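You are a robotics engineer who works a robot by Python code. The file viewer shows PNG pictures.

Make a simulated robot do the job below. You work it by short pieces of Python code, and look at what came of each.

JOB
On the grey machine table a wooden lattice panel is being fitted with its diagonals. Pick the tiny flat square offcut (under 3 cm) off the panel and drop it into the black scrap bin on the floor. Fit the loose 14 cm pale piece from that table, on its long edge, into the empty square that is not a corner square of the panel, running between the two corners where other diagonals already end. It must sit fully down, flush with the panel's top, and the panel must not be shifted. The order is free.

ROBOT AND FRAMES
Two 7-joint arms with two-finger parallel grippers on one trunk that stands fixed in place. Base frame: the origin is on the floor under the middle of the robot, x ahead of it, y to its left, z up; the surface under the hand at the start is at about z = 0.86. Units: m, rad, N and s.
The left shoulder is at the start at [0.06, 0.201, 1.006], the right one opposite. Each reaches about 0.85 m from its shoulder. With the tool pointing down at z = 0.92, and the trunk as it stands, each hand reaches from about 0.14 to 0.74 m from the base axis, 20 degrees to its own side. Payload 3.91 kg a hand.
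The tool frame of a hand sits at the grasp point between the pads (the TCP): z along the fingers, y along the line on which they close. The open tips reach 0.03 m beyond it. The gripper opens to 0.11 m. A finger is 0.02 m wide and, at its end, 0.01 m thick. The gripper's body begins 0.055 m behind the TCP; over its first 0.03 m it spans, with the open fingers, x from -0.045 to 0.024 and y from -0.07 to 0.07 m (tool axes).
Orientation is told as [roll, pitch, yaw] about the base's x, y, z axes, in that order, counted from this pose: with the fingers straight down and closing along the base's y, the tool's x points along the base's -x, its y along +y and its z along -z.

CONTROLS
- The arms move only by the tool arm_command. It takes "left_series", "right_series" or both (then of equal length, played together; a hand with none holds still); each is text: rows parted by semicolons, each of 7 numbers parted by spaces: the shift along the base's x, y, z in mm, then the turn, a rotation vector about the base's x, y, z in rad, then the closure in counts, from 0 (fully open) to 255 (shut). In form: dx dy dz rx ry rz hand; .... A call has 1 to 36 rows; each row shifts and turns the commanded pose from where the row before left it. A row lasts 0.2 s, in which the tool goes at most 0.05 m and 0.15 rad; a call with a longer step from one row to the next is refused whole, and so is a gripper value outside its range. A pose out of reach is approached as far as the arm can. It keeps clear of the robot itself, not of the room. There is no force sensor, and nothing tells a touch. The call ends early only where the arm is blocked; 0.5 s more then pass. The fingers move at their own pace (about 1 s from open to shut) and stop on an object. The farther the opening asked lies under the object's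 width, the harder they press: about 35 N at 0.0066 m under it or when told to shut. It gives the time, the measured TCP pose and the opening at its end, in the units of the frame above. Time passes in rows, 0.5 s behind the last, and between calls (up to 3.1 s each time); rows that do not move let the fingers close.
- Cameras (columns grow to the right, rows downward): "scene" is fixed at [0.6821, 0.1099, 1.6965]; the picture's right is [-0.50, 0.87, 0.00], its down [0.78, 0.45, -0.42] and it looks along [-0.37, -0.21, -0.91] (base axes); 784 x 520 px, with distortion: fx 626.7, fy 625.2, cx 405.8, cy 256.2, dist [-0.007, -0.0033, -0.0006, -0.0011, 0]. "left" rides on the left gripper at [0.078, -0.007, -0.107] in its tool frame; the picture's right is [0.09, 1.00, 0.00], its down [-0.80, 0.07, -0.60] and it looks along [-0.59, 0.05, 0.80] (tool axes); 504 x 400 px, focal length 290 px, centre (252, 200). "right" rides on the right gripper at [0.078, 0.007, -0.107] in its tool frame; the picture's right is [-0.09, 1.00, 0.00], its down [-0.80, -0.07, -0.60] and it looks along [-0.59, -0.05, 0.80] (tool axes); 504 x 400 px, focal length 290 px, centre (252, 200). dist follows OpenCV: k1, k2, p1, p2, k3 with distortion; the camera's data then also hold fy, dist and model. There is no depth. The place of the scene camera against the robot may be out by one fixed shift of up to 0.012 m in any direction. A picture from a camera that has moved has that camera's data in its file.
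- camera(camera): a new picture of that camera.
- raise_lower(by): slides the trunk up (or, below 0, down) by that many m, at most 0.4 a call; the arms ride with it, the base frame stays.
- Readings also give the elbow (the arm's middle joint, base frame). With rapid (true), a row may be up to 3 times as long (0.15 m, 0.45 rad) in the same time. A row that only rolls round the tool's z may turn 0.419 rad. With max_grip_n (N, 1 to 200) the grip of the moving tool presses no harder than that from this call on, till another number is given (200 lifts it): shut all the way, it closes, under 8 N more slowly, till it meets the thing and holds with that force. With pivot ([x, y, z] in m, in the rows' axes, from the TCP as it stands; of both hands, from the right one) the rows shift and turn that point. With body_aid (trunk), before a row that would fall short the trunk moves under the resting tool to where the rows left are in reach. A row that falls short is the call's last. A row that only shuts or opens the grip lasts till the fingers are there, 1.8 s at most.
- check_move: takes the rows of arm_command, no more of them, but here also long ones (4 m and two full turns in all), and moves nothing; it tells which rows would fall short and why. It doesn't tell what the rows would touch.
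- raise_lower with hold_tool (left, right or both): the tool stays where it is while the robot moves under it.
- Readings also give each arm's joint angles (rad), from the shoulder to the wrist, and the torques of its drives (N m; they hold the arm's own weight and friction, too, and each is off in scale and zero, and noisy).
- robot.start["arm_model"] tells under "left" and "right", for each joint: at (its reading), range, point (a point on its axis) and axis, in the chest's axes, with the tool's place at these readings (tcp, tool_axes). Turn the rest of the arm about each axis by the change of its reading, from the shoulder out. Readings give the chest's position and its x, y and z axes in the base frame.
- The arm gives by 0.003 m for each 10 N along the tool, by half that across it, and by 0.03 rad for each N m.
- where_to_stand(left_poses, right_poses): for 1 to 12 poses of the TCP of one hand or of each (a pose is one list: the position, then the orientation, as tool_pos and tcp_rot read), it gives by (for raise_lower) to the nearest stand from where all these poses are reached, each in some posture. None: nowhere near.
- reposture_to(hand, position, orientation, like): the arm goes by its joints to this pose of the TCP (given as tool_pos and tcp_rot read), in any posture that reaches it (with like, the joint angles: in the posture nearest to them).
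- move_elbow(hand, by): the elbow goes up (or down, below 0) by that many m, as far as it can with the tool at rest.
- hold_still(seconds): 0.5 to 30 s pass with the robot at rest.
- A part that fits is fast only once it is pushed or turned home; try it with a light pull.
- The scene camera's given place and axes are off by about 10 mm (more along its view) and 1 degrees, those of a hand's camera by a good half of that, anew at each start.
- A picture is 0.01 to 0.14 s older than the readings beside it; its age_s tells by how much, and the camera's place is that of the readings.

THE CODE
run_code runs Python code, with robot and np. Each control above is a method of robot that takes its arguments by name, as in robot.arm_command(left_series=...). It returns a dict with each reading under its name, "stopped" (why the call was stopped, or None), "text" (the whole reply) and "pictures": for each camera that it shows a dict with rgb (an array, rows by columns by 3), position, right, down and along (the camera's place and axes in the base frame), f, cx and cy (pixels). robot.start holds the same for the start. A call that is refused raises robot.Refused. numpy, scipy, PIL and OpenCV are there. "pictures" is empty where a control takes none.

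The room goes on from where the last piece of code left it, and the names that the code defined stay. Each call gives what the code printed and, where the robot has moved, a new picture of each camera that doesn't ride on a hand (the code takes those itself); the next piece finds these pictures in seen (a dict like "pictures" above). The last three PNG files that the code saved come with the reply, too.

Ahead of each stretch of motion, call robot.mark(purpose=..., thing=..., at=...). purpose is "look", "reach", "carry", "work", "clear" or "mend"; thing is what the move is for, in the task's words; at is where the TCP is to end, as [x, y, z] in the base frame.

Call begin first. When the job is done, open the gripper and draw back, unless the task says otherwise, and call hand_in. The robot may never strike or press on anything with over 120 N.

Request:
begin()

```text
The code runs in /workdir/runs/start0.
time: 0.0
left_tool_pos: [0.4458, 0.0242, 1.0832]
left_tcp_rot: [-0.001, 0.003, 0.0]
left_finger_gap: 0.1101
left_joint angles: [-0.668, 0.513, -0.106, 1.349, -0.243, 1.478, 0.618]
left_joint torques: [-3.47, -10.85, 1.5, -6.01, -0.02, -0.07, -0.31]
left_elbow: [0.1926, 0.2059, 1.3197]
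right_tool_pos: [0.3681, -0.2993, 1.1448]
right_tcp_rot: [-0.001, 0.002, 0.0]
right_finger_gap: 0.1101
right_joint angles: [-0.218, -0.007, -0.127, 1.515, -0.351, 1.662, 0.063]
right_joint torques: [-2.09, -3.97, 3.17, -6.53, 0.12, -0.04, -0.2]
right_elbow: [0.0566, -0.3181, 1.3202]
trunk travel left (down, up): [-0.45, 0.14]
chest position: [0.0009, -0.0011, 1.0049]
chest axes: [[1.0, 0.0, -0.0014], [0.0, 1.0, 0.0006], [0.0014, -0.0006, 1.0]]
at 0 s; pictures: scene
```

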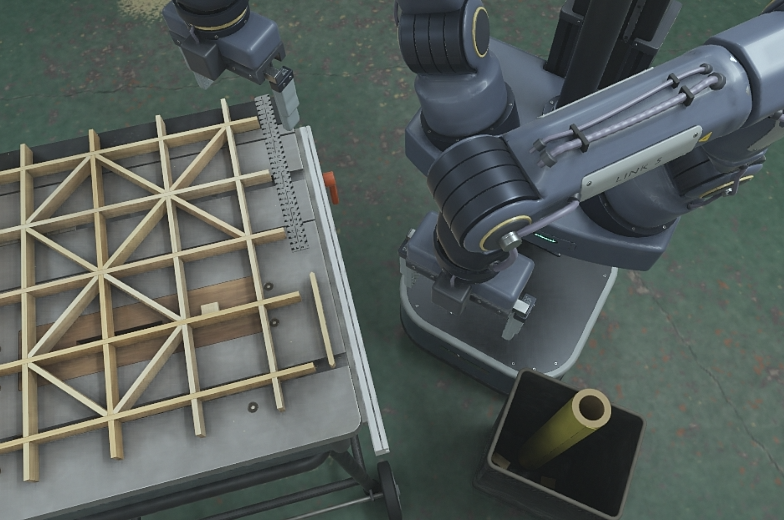

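```python
from PIL import Image
import cv2, json
print(robot.start.keys())
print(robot.start['text'])
P={}
for c in ['scene','left','right']:
    r=robot.camera(camera=c)
    p=r['pictures'][c]; P[c]=p
    print(c,{k:v for k,v in p.items() if k!='rgb'})
    im=Image.fromarray(p['rgb'])
    im.resize((im.width*2,im.height*2),Image.LANCZOS).save(f'{c}0.png')
print(robot.start['arm_model'])
```

```text
dict_keys(['stopped', 'text', 'time', 'left_tool_pos', 'left_tcp_rot', 'left_finger_gap', 'left_joint angles', 'left_joint torques', 'left_elbow', 'right_tool_pos', 'right_tcp_rot', 'right_finger_gap', 'right_joint angles', 'right_joint torques', 'right_elbow', 'trunk travel left (down, up)', 'chest position', 'chest axes', 'pictures', 'arm_model'])
time: 0.0
left_tool_pos: [0.4458, 0.0242, 1.0832]
left_tcp_rot: [-0.001, 0.003, 0.0]
left_finger_gap: 0.1101
left_joint angles: [-0.668, 0.513, -0.106, 1.349, -0.243, 1.478, 0.618]
left_joint torques: [-3.47, -10.85, 1.5, -6.01, -0.02, -0.07, -0.31]
left_elbow: [0.1926, 0.2059, 1.3197]
right_tool_pos: [0.3681, -0.2993, 1.1448]
right_tcp_rot: [-0.001, 0.002, 0.0]
right_finger_gap: 0.1101
right_joint angles: [-0.218, -0.007, -0.127, 1.515, -0.351, 1.662, 0.063]
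right_joint torques: [-2.09, -3.97, 3.17, -6.53, 0.12, -0.04, -0.2]
right_elbow: [0.0566, -0.3181, 1.3202]
trunk travel left (down, up): [-0.45, 0.14]
chest position: [0.0009, -0.0011, 1.0049]
chest axes: [[1.0, 0.0, -0.0014], [0.0, 1.0, 0.0006], [0.0014, -0.0006, 1.0]]
scene {'position': array([0.6821, 0.1099, 1.6965]), 'right': array([-0.5008,  0.8655,  0.    ]), 'down': array([ 0.7844,  0.4539, -0.4227]), 'along': array([-0.3658, -0.2117, -0.9063]), 'f': 626.7, 'cx': 405.8, 'cy': 256.2, 'fy': 625.2, 'dist': array([-0.007 , -0.0033, -0.0006, -0.0011,  0.    ]), 'model': 'radial', 'age_s': 0.121}
left {'position': array([0.3686, 0.0199, 1.1906]), 'right': array([-8.840e-02,  9.961e-01,  5.000e-04]), 'down': array([0.8014, 0.0708, 0.5938]), 'along': array([ 0.5914,  0.0529, -0.8046]), 'f': 290.3, 'cx': 252.0, 'cy': 200.0, 'age_s': 0.135}
right {'position': array([ 0.2909, -0.2913,  1.2532]), 'right': array([0.0877, 0.9961, 0.0014]), 'down': array([ 0.8011, -0.0714,  0.5942]), 'along': array([ 0.592 , -0.051 , -0.8043]), 'f': 290.3, 'cx': 252.0, 'cy': 200.0, 'age_s': 0.11}
{'left': {'at': [-0.66916, 0.51295, -0.10612, 1.34931, -0.2419, 1.47777, 0.61785], 'range': [[-2.25147, 2.25147], [-1.46608, 2.05949], [-2.56563, 2.56563], [0.03491, 2.6529], [-2.86234, 2.86234], [-2.00713, 2.00713], [-3.00197, 3.00197]], 'point': [[0.0588, 0.1468, -0.151], [0.0586, 0.2021, 0.0002], [0.0974, 0.2034, 0.0938], [0.1882, 0.2066, 0.3123], [0.2692, 0.149, 0.3032], [0.4414, 0.0266, 0.2839], [0.4416, 0.0265, 0.2139]], 'axis': [[-0.0014, 0.3435, 0.9392], [0.6208, 0.7366, -0.2685], [-0.3835, -0.0134, -0.9234], [0.5449, 0.8041, -0.238], [-0.8117, 0.5769, 0.0909], [0.5794, 0.8151, 0.0006], [-0.0019, 0.0007, 1.0]], 'slides': [False, False, False, False, False, False, False], 'tcp': [0.4418, 0.0265,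 0.0789], 'tool_axes': [[-1.0, 0.0001, -0.0019], [0.0001, 1.0, -0.0007], [0.0019, -0.0007, -1.0]]}, 'right': {'at': [-0.21782, -0.0075, -0.12741, 1.5146, -0.35081, 1.66103, 0.06336], 'range': [[-2.25147, 2.25147], [-1.46608, 2.05949], [-2.56563, 2.56563], [0.03491, 2.6529], [-2.86234, 2.86234], [-2.00713, 2.00713], [-3.00197, 3.00197]], 'point': [[0.0588, -0.1457, -0.1508], [0.0585, -0.2008, 0.0004], [0.0577, -0.2356, 0.0957], [0.0556, -0.317, 0.3178], [0.1549, -0.3107, 0.327], [0.3657, -0.2973, 0.3465], [0.3658, -0.2974, 0.2765]], 'axis': [[0.0014, 0.3423, -0.9396], [-0.2166, 0.9174, 0.3339], [-0.0086, -0.3438, 0.939], [-0.0909, 0.9354, 0.3417], [0.9938, 0.0629, 0.092], [-0.0631, 0.998, -0.0006], [0.002, -0.0005, -1.0]], 'slides': [False, False, False, False, False, False, False], 'tcp': [0.3661, -0.2974, 0.1415], 'tool_axes': [[-1.0, 0.0002, -0.002], [0.0002, 1.0, -0.0005], [0.002, -0.0005, -1.0]]}}
at 0 s; pictures: scene0.png, left0.png, right0.png
```

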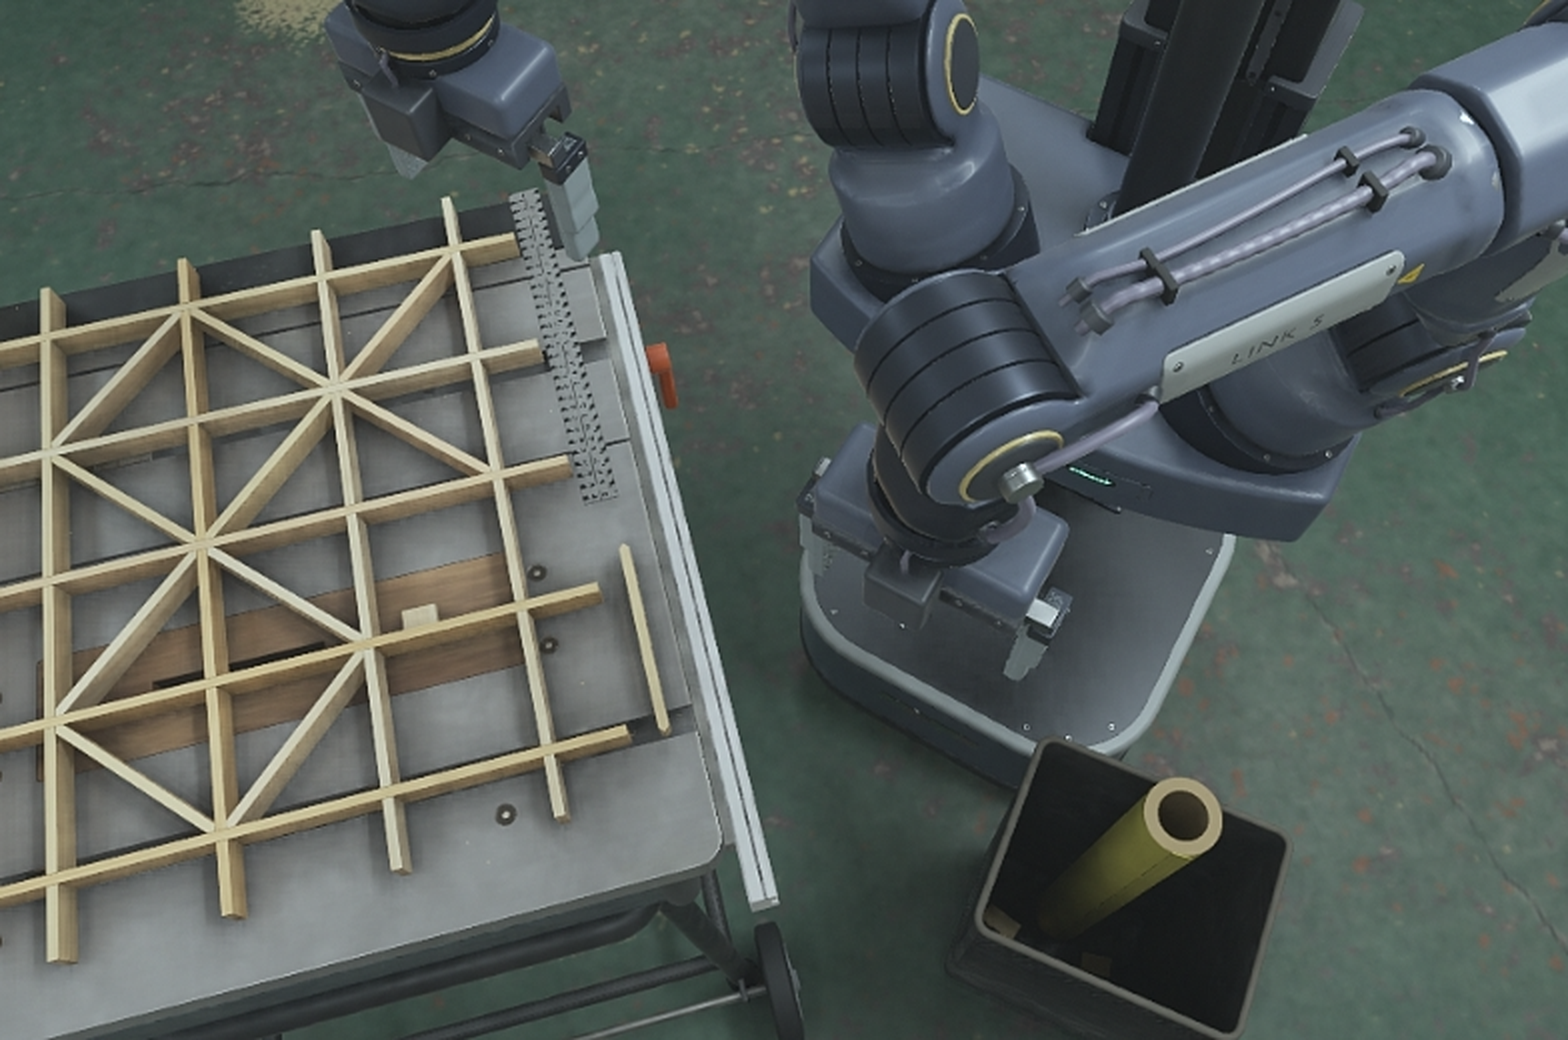

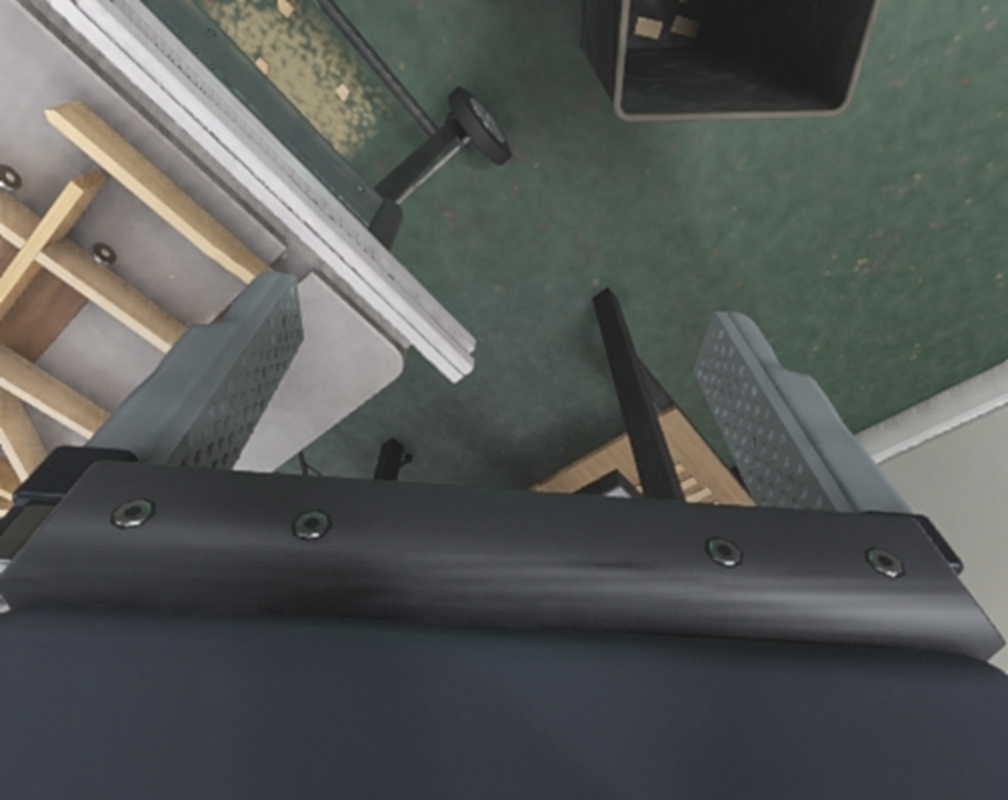

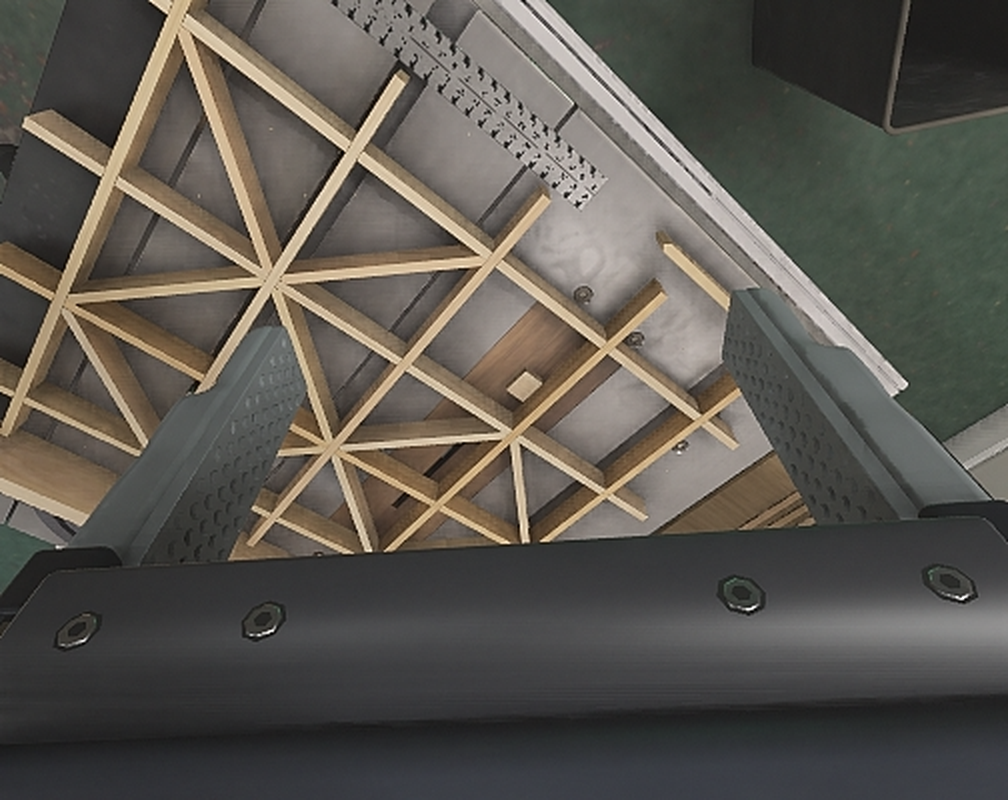

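```python
def crop(p,box,s,name,grid=True):
    from PIL import ImageDraw
    a=p['rgb'] if isinstance(p,dict) else p
    im=Image.fromarray(a).crop(box)
    im=im.resize((im.width*s,im.height*s),Image.BICUBIC)
    if grid:
        d=ImageDraw.Draw(im)
        st=10 if s>=6 else 20
        for u in range((box[0]//st+1)*st,box[2],st):
            X=(u-box[0]+0.5)*s; d.line([(X,0),(X,8)],fill=(255,0,0)); d.text((X+2,8),str(u),fill=(255,255,0))
        for v in range((box[1]//st+1)*st,box[3],st):
            Y=(v-box[1]+0.5)*s; d.line([(0,Y),(8,Y)],fill=(255,0,0)); d.text((10,Y-5),str(v),fill=(255,255,0))
    im.save(name)
crop(P['scene'],(160,215,360,395),6,'a.png')
crop(P['right'],(200,90,400,270),6,'b.png')
crop(P['left'],(0,30,170,220),6,'c.png')
```

```text
at 0 s; pictures: a.png, b.png, c.png
```

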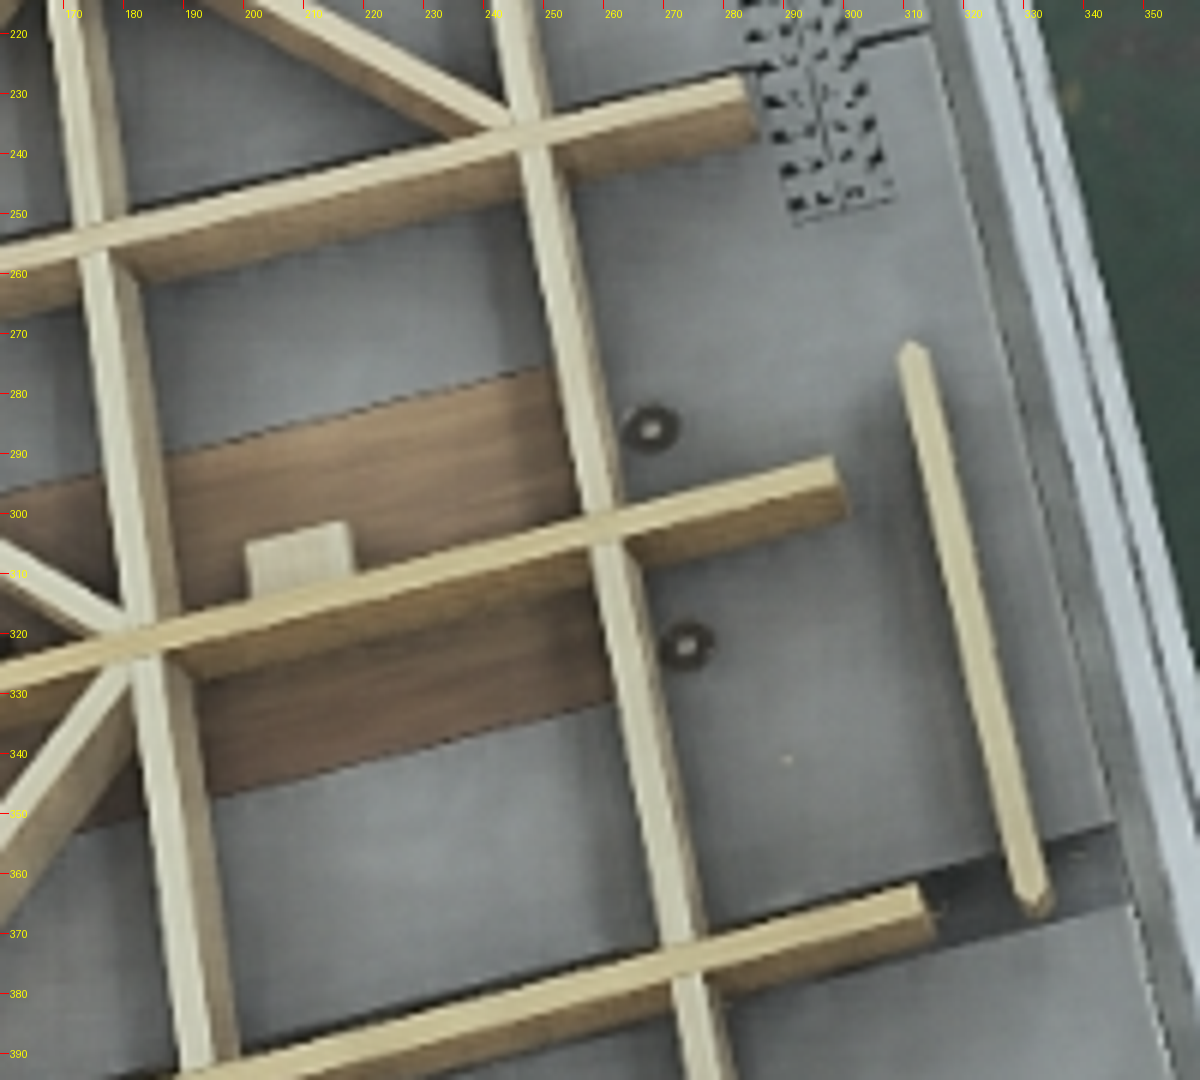

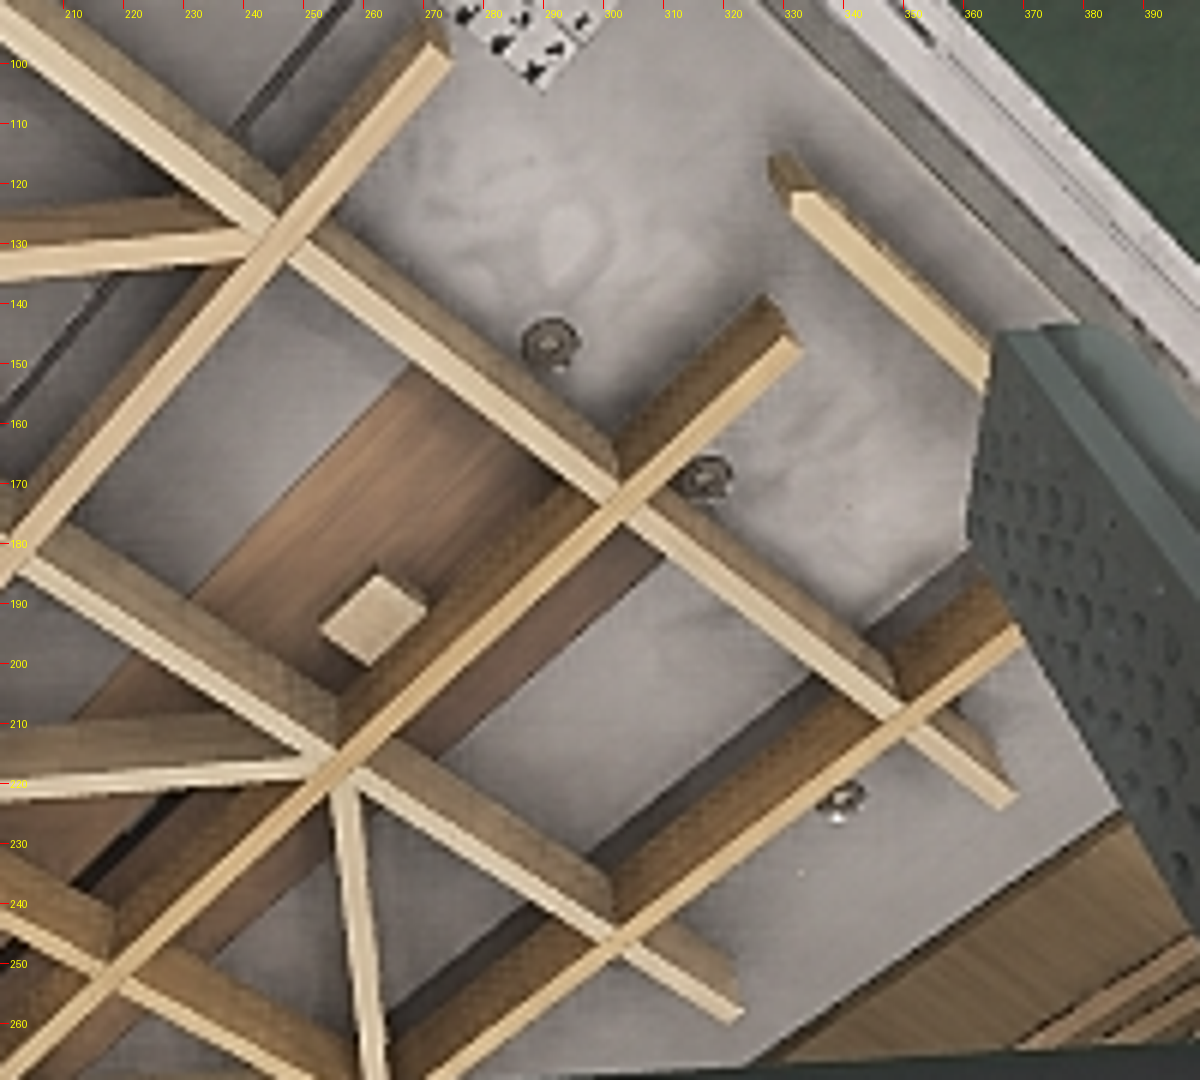

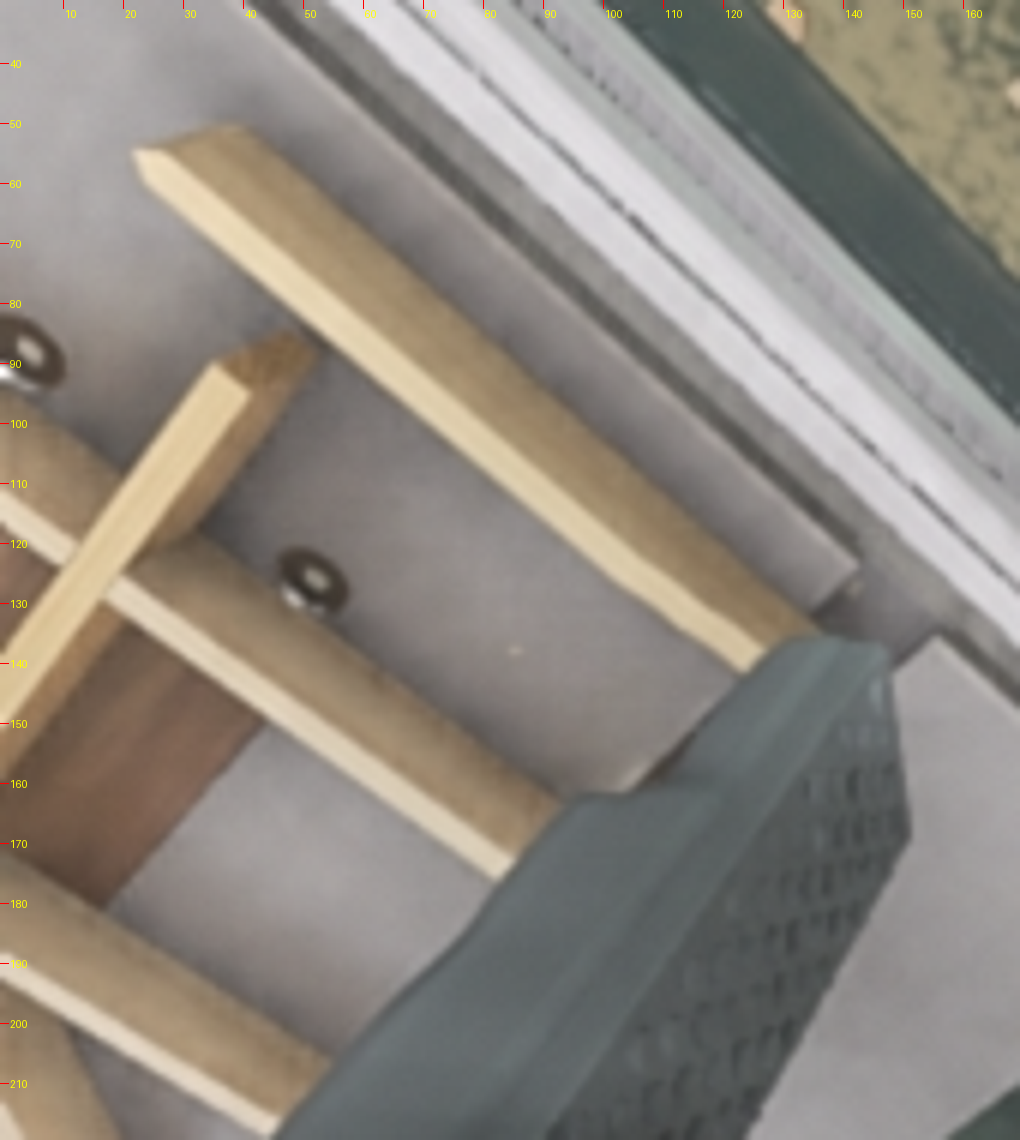

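```python
def ray(p,u,v):
    fy=p.get('fy',p['f'])
    if 'dist' in p:
        K=np.array([[p['f'],0,p['cx']],[0,fy,p['cy']],[0,0,1]])
        x,y=cv2.undistortPoints(np.array([[[u,v]]],float),K,np.array(p['dist']))[0,0]
    else: x,y=(u-p['cx'])/p['f'],(v-p['cy'])/fy
    d=np.array(p['along'])+x*np.array(p['right'])+y*np.array(p['down'])
    return np.array(p['position']),d/np.linalg.norm(d)
def onz(p,u,v,z):
    o,d=ray(p,u,v); return o+d*(z-o[2])/d[2]
def proj(p,X):
    X=np.atleast_2d(X)-p['position']
    z=X@p['along']; x=X@p['right']/z; y=X@p['down']/z
    if 'dist' in p:
        k1,k2,p1,p2,k3=p['dist']; r2=x*x+y*y; g=1+k1*r2+k2*r2**2
        x,y=x*g+2*p1*x*y+p2*(r2+2*x*x), y*g+p1*(r2+2*y*y)+2*p2*x*y
    return np.c_[p['cx']+p['f']*x,p['cy']+p.get('fy',p['f'])*y]
def tri(obs):
    A=np.zeros((3,3));b=np.zeros(3);rs=[ray(p,*uv) for p,uv in obs]
    for o,d in rs:
        M=np.eye(3)-np.outer(d,d);A+=M;b+=M@o
    X=np.linalg.solve(A,b)
    return X,[np.linalg.norm(np.cross(X-o,d)) for o,d in rs]
def c2(b,s): return lambda X,Y:(b[0]+X/s-0.5,b[1]+Y/s-0.5)
S=c2((160,215),6);R=c2((200,90),6);L=c2((0,30),6)
O={'n02':dict(scene=S(530,135),right=R(283,237)),
'n12':dict(scene=S(92,240),right=R(18,555)),
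'n03':dict(scene=S(603,528),right=R(627,500),left=L(92,575)),
'n13':dict(scene=S(143,640),right=R(340,765)),
'n04':dict(scene=S(685,958),right=R(903,718)),
'bA':dict(scene=S(651,429),right=R(550,343),left=L(30,352)),
'bB':dict(scene=S(686,646),right=R(706,478),left=L(315,580)),
'tip':dict(scene=S(911,340),right=R(792,192),left=L(133,150)),
'dust':dict(scene=S(787,759),left=L(516,650)),
'end3':dict(scene=S(835,468),right=R(793,343),left=L(233,378)),
'oc1':dict(scene=S(245,543),right=R(320,628)),
'oc2':dict(scene=S(345,521),right=R(380,575)),
}
np.set_printoptions(precision=4,suppress=True,linewidth=150)
for k,o in O.items():
    X,e=tri([(P[c],uv) for c,uv in o.items()]); print(k,X,np.array(e))
    if 'left' in o and 'right' in o: print('   hands',*tri([(P[c],o[c]) for c in ['left','right']]))
```

```text
n02 [ 0.4431 -0.3054  0.8752] [0.0078 0.0078]
n12 [ 0.5191 -0.3788  0.8808] [0.0087 0.0087]
n03 [ 0.5173 -0.2285  0.8811] [0.0081 0.0062 0.0031]
   hands [ 0.5189 -0.2331  0.881 ] [np.float64(0.0022385193839897614), np.float64(0.0022385193839900134)]
n13 [ 0.5939 -0.3035  0.8816] [0.0087 0.0087]
n04 [ 0.5932 -0.1516  0.8801] [0.0071 0.0071]
bA [ 0.4856 -0.244   0.8553] [0.0083 0.0066 0.0029]
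   hands [ 0.4875 -0.2489  0.8547] [np.float64(0.0024364878366068226), np.float64(0.0024364878366067064)]
bB [ 0.5269 -0.2043  0.8565] [0.0083 0.0065 0.0036]
   hands [ 0.5283 -0.2088  0.8569] [np.float64(0.0028598222551238705), np.float64(0.002859822255124105)]
tip [ 0.4421 -0.1935  0.8802] [0.0082 0.0057 0.0035]
   hands [ 0.4433 -0.198   0.8807] [np.float64(0.0016896829251293775), np.float64(0.0016896829251291166)]
dust [ 0.5352 -0.1627  0.8621] [0.005 0.005]
end3 [ 0.4783 -0.1905  0.8803] [0.0081 0.0061 0.0032]
   hands [ 0.4799 -0.195   0.8803] [np.float64(0.0022721988798345936), np.float64(0.002272198879834551)]
oc1 [ 0.5607 -0.3065  0.8632] [0.0083 0.0083]
oc2 [ 0.5447 -0.2892  0.8633] [0.0083 0.0083]
at 0 s; pictures: none, as the robot has not moved
```

```python
h=lambda X,Y:(X/2-0.25,Y/2-0.25)
for nm,o in {'c1':dict(scene=h(977,922),left=h(620,117),right=h(888,130)),'c2':dict(scene=h(1240,1035),left=h(848,113))}.items():
    print(nm,*tri([(P[c],uv) for c,uv in o.items()]))
for z in [0.3,0.35,0.4]:
    print(z,[onz(P['scene'],*h(*q),z)[:2] for q in [(1043,740),(1290,838),(1240,1035),(977,920)]])
for z in [0.4,0.5,0.6]: print('tube',onz(P['scene'],*h(1183,815),z))
print('tube foot',onz(P['scene'],*h(1060,915),0.02))
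print('fence end',*tri([(P['scene'],h(765,903)),(P['left'],h(462,372)),(P['right'],h(903,388))]))
def topview(p,x0,x1,y0,y1,z,res):
    xs=np.arange(x1,x0,-res);ys=np.arange(y1,y0,-res)
    X,Y=np.meshgrid(xs,ys,indexing='ij')
    uv=proj(p,np.c_[X.ravel(),Y.ravel(),np.full(X.size,z)]).astype(np.float32).reshape(*X.shape,2)
    return cv2.remap(p['rgb'],uv[...,0],uv[...,1],cv2.INTER_CUBIC)
a=topview(P['scene'],0.15,0.95,-0.8,0.05,0.881,0.001);b=topview(P['right'],0.15,0.95,-0.8,0.05,0.881,0.001)
Image.fromarray(np.hstack([a,b])).save('a.png')
crop(P['scene'],(460,350,660,520),5,'b.png')
```

```text
c1 [0.4842 0.1631 0.4894] [np.float64(0.00713862480805686), np.float64(0.00465833751979411), np.float64(0.0028894238255437435)]
c2 [0.455  0.4106 0.4938] [np.float64(0.006401777507732617), np.float64(0.006401777507732537)]
0.3 [array([0.2339, 0.1533]), array([0.1975, 0.4366]), array([0.4131, 0.4649]), array([0.4467, 0.1775])]
0.35 [array([0.25  , 0.1517]), array([0.2148, 0.4249]), array([0.4227, 0.4522]), array([0.4551, 0.175 ])]
0.4 [array([0.266 , 0.1502]), array([0.2322, 0.4132]), array([0.4324, 0.4394]), array([0.4636, 0.1726])]
tube [0.2651 0.3091 0.4   ]
tube [0.2973 0.2938 0.5   ]
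tube [0.3294 0.2784 0.6   ]
tube foot [0.3407 0.2807 0.02  ]
fence end [0.599  0.0186 0.8517] [np.float64(0.00796474807024276), np.float64(0.008767809762714216), np.float64(0.003342573328827194)]
at 0 s; pictures: a.png, b.png
```

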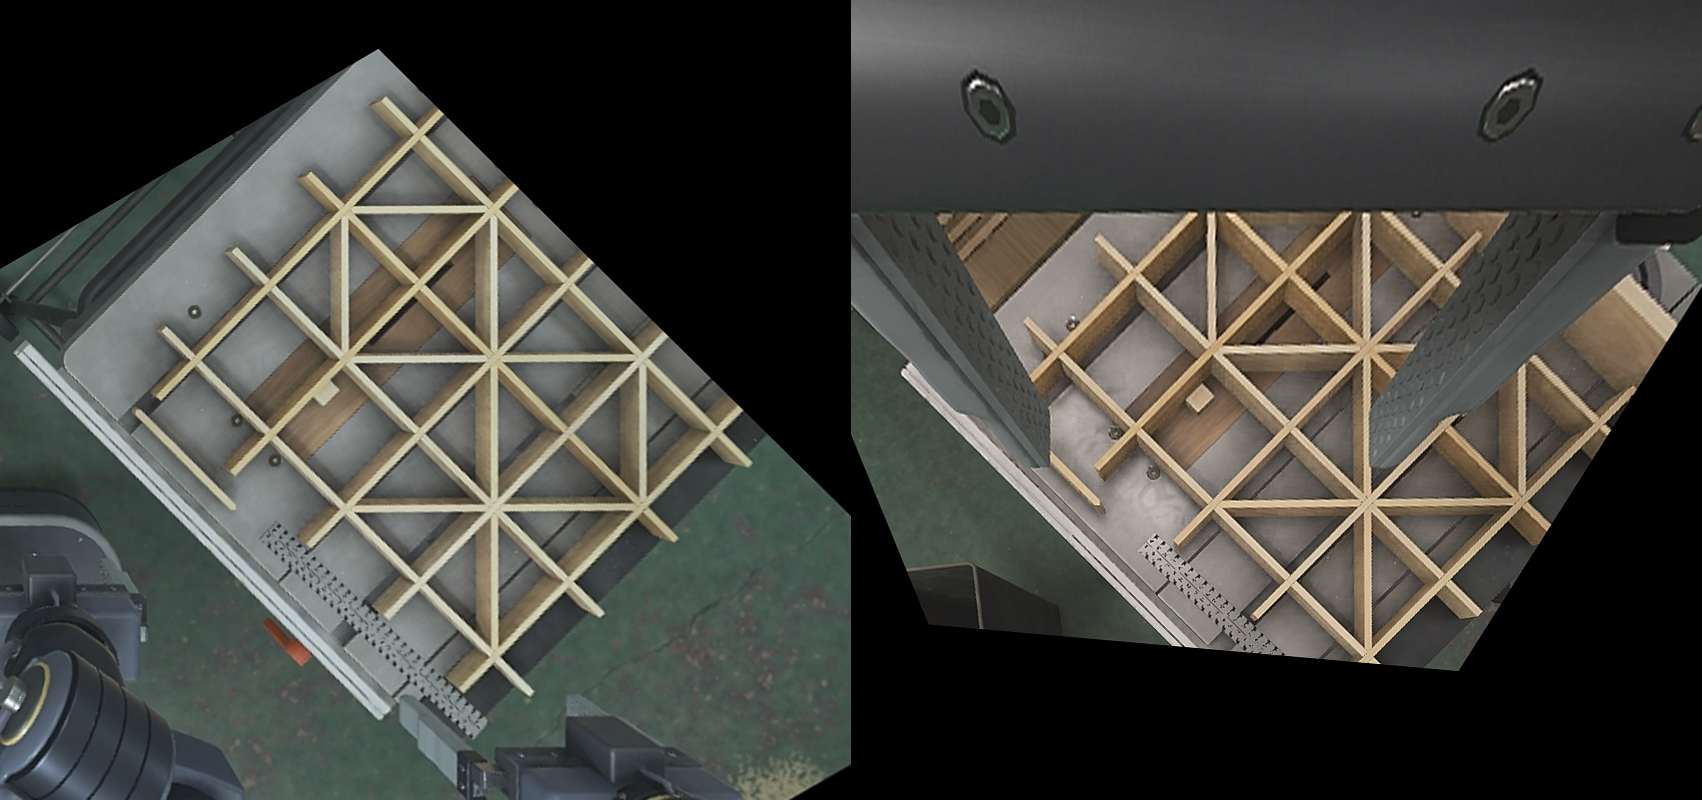

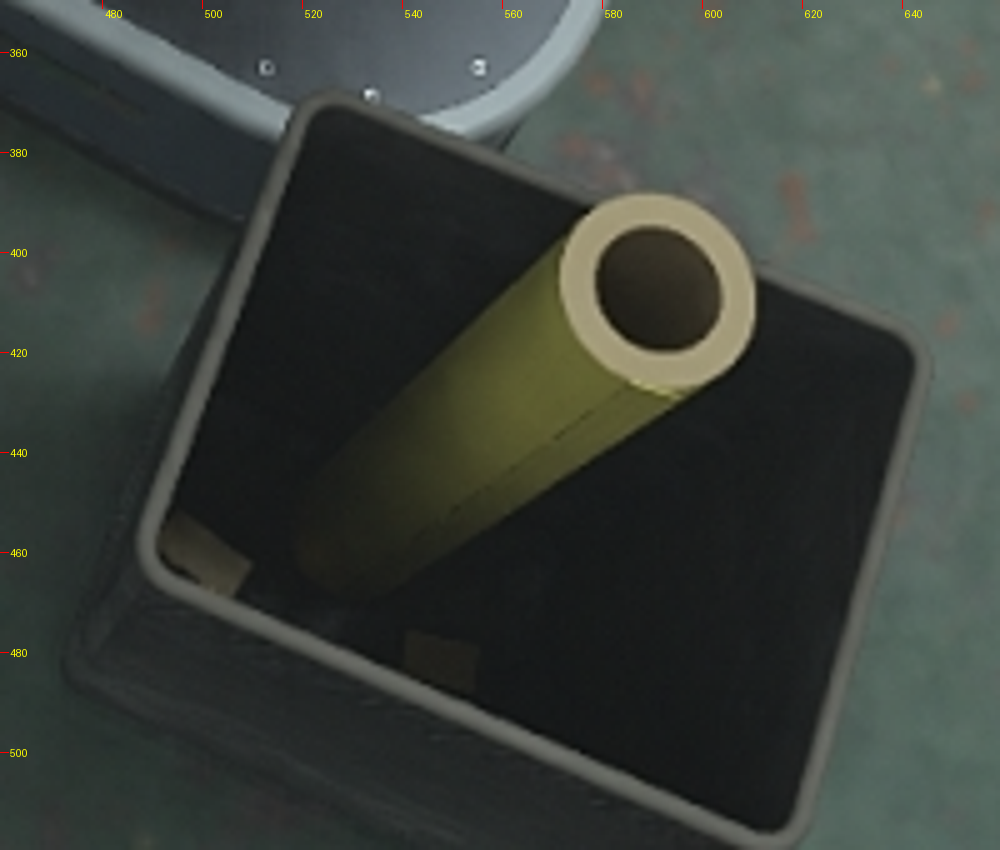

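```python
from scipy.spatial.transform import Rotation as Rot
from scipy.optimize import least_squares
from scipy.ndimage import map_coordinates, gaussian_filter
oc=np.array([onz(P['right'],*R(*q),0.863) for q in [(380,575),(427,608),(369,665),(320,628)]])
print(oc,oc.mean(0),np.linalg.norm(oc-np.roll(oc,1,0),axis=1))
N={k:onz(P['right'],*O[k]['right'],0.881) for k in ['n02','n12','n03','n13','n04']}
print(N)
ei=(N['n13']-N['n03']+N['n12']-N['n02'])/2; ej=(N['n03']-N['n02']+N['n13']-N['n12'])/2
print(np.linalg.norm(ei),np.linalg.norm(ej),np.degrees(np.arctan2(ei[1],ei[0])),np.degrees(np.arctan2(ej[1],ej[0])))
ei/=np.linalg.norm(ei);ej/=np.linalg.norm(ej)
print('offcut rel n13',(oc-N['n13'])@ei,(oc-N['n13'])@ej)
print(robot.where_to_stand(left_poses=[[0.56,-0.293,0.888,0,0,0.78]]))
print(robot.where_to_stand(right_poses=[[0.56,-0.293,0.888,0,0,0.78],[0.42,0.215,0.68,0,0,0.78],[0.49,-0.147,0.895,0,0,0.78],[0.52,-0.307,0.895,0,0,0]]))
r=robot.check_move(right_series="190 5 -170 0 0 0.78 180;0 0 -85 0 0 0 180;0 0 80 0 0 0 255;-140 400 0 0 0 0 255;0 110 -280 0 0 0 255",left_series="-100 400 70 0 0 0.6 0;0 0 0 0 0 0 0;0 0 0 0 0 0 0;0 0 0 0 0 0 0;0 0 0 0 0 0 0")
print(r['text'])
```

```text
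[[ 0.5504 -0.2961  0.863 ]
 [ 0.5623 -0.284   0.863 ]
 [ 0.5801 -0.3011  0.863 ]
 [ 0.5663 -0.3136  0.863 ]] [ 0.5648 -0.2987  0.863 ] [0.0237 0.0169 0.0247 0.0186]
{'n02': array([ 0.4455, -0.3116,  0.881 ]), 'n12': array([ 0.5242, -0.387 ,  0.881 ]), 'n03': array([ 0.5216, -0.2332,  0.881 ]), 'n13': array([ 0.6006, -0.3111,  0.881 ]), 'n04': array([ 0.5976, -0.1571,  0.881 ])}
0.10994689424670967 0.10845720563657428 -44.18485113737499 45.36017411722253
offcut rel n13 [-0.0464 -0.0463 -0.0216 -0.0228] [-0.0246 -0.0077 -0.0073 -0.0259]
{'stopped': None, 'text': 'by: None', 'by': None, 'pictures': {}}
{'stopped': None, 'text': 'by: 0.0', 'by': 0.0, 'pictures': {}}
every row is in reach
at 0 s; pictures: scene
```

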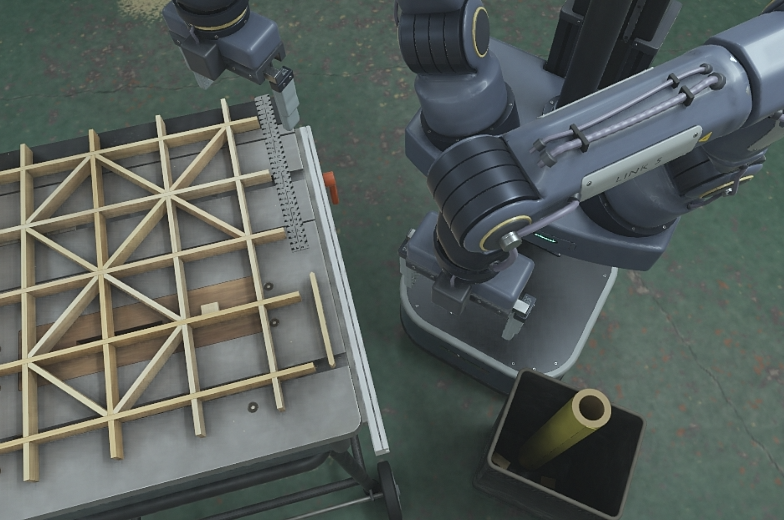

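```python
from scipy.interpolate import CubicSpline, PchipInterpolator
cmd={'right':dict(p=np.array(robot.start['right_tool_pos'],float),R=Rot.from_euler('xyz',[0,0,0]),g=0),
     'left':dict(p=np.array(robot.start['left_tool_pos'],float),R=Rot.from_euler('xyz',[0,0,0]),g=0)}
def cnt(gap): return int(round(255*(1-gap/0.11)))
def series(hand,pts,n,rpy=None,g=None,gspan=(0,1),rspan=(0,1),commit=True):
    c=cmd[hand]; W=np.vstack([c['p']]+[np.array(q,float) for q in pts])
    d=np.r_[0,np.cumsum(np.linalg.norm(np.diff(W,axis=0),axis=1)+1e-9)];d/=d[-1]
    f=PchipInterpolator(d,W) if len(W)>2 else (lambda s:W[0]+np.outer(s,W[1]-W[0]))
    t=(np.arange(n)+0.5)/n; v=np.minimum(1,np.minimum(t,1-t)/0.25)**0.7; s=np.r_[0,np.cumsum(v)]/v.sum()
    Q=f(np.clip(s,0,1)); R1=c['R'] if rpy is None else Rot.from_euler('xyz',rpy)
    rv=(R1*c['R'].inv()).as_rotvec(); sr=np.clip((s-rspan[0])/(rspan[1]-rspan[0]),0,1)
    g1=c['g'] if g is None else g; sg=np.clip((s-gspan[0])/(gspan[1]-gspan[0]),0,1)
    rows=[]
    for k in range(n):
        dp=(Q[k+1]-Q[k])*1000; dr=rv*(sr[k+1]-sr[k])
        rows.append('%.3f %.3f %.3f %.5f %.5f %.5f %d'%(*dp,*dr,round(c['g']+(g1-c['g'])*sg[k+1])))
    mx=np.linalg.norm(np.diff(Q,axis=0),axis=1).max(); mr=np.abs(np.diff(sr)).max()*np.linalg.norm(rv)
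    assert mx<0.05 and mr<0.15,(mx,mr)
    if commit: cmd[hand]=dict(p=W[-1].copy(),R=R1,g=g1)
    return ';'.join(rows)
V=[]
def snap(r,name):
    q=robot.camera(camera='right'); p=dict(q['pictures']['right'])
    src=q if 'right_tool_pos' in q else r
    p['tcp']=np.array(src['right_tool_pos']);p['rot']=np.array(src['right_tcp_rot']);p['gap']=src['right_finger_gap'];p['name']=name
    p['q']=np.array(src['right_joint angles']);p['cmd']=dict(cmd['right'])
    V.append(p); im=Image.fromarray(p['rgb']); im.resize((1008*3//2,800*3//2),Image.BICUBIC).save('r.png'); return p
p0=dict(P['right']);p0.update(tcp=np.array(robot.start['right_tool_pos']),rot=np.array(robot.start['right_tcp_rot']),gap=0.1101,name='start');V.append(p0)
tgt=[0.555,-0.300,0.975]
rs=series('right',[tgt],14,rpy=[0,0,np.radians(45.5)],g=cnt(0.036))
ls=series('left',[[0.33,0.43,1.13]],14,rpy=[0,0,0.5])
print(robot.check_move(right_series=rs,left_series=ls)['text'])
robot.mark(purpose='reach',thing='tiny flat square offcut',at=tgt)
r=robot.arm_command(right_series=rs,left_series=ls);print(r['text'])
p=snap(r,'hover1');print({k:v for k,v in p.items() if k!='rgb'})
```

```text
every row is in reach
time: 4.5
left_tool_pos: [0.3276, 0.4294, 1.1304]
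left_tcp_rot: [0.002, 0.002, 0.5]
left_finger_gap: 0.1101
left_joint angles: [-0.199, -0.08, -0.51, 1.477, -0.375, 1.62, 0.148]
left_joint torques: [-1.29, -2.81, 2.14, -5.95, -0.04, -0.07, -0.34]
left_elbow: [0.037, 0.323, 1.3204]
right_tool_pos: [0.5559, -0.2989, 0.9759]
right_tcp_rot: [-0.002, -0.003, 0.799]
right_finger_gap: 0.0362
right_joint angles: [0.014, 0.609, -0.084, 1.218, -0.312, 1.295, -0.798]
right_joint torques: [-5.51, -12.99, 2.5, -6.63, 0.07, 0.06, -0.23]
right_elbow: [0.2502, -0.3003, 1.2662]
left joints allow a turn about the tool's z of: [3.142, -2.793]
right joints allow a turn about the tool's z of: [4.538, -2.443]
trunk travel left (down, up): [-0.45, 0.14]
chest position: [0.0011, 0.0005, 1.0052]
chest axes: [[1.0, 0.0, -0.0016], [0.0, 1.0, -0.0003], [0.0016, 0.0003, 1.0]]
{'position': array([ 0.4976, -0.3502,  1.0841]), 'right': array([-0.6501,  0.7599, -0.002 ]), 'down': array([0.6089, 0.5223, 0.5969]), 'along': array([ 0.4547,  0.3868, -0.8022]), 'f': 290.3, 'cx': 252.0, 'cy': 200.0, 'age_s': 0.129, 'tcp': array([ 0.5559, -0.2989,  0.9759]), 'rot': array([-0.002, -0.003,  0.799]), 'gap': 0.0362, 'name': 'hover1', 'q': array([ 0.014,  0.609, -0.084,  1.218, -0.312,  1.295, -0.798]), 'cmd': {'p': array([ 0.555, -0.3  ,  0.975]), 'R': Rotation.from_matrix(array([[ 0.7009, -0.7133,  0.    ],
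                            [ 0.7133,  0.7009,  0.    ],
                            [ 0.    ,  0.    ,  1.    ]])), 'g': 172}}
at 4 s; pictures: scene, r.png
```

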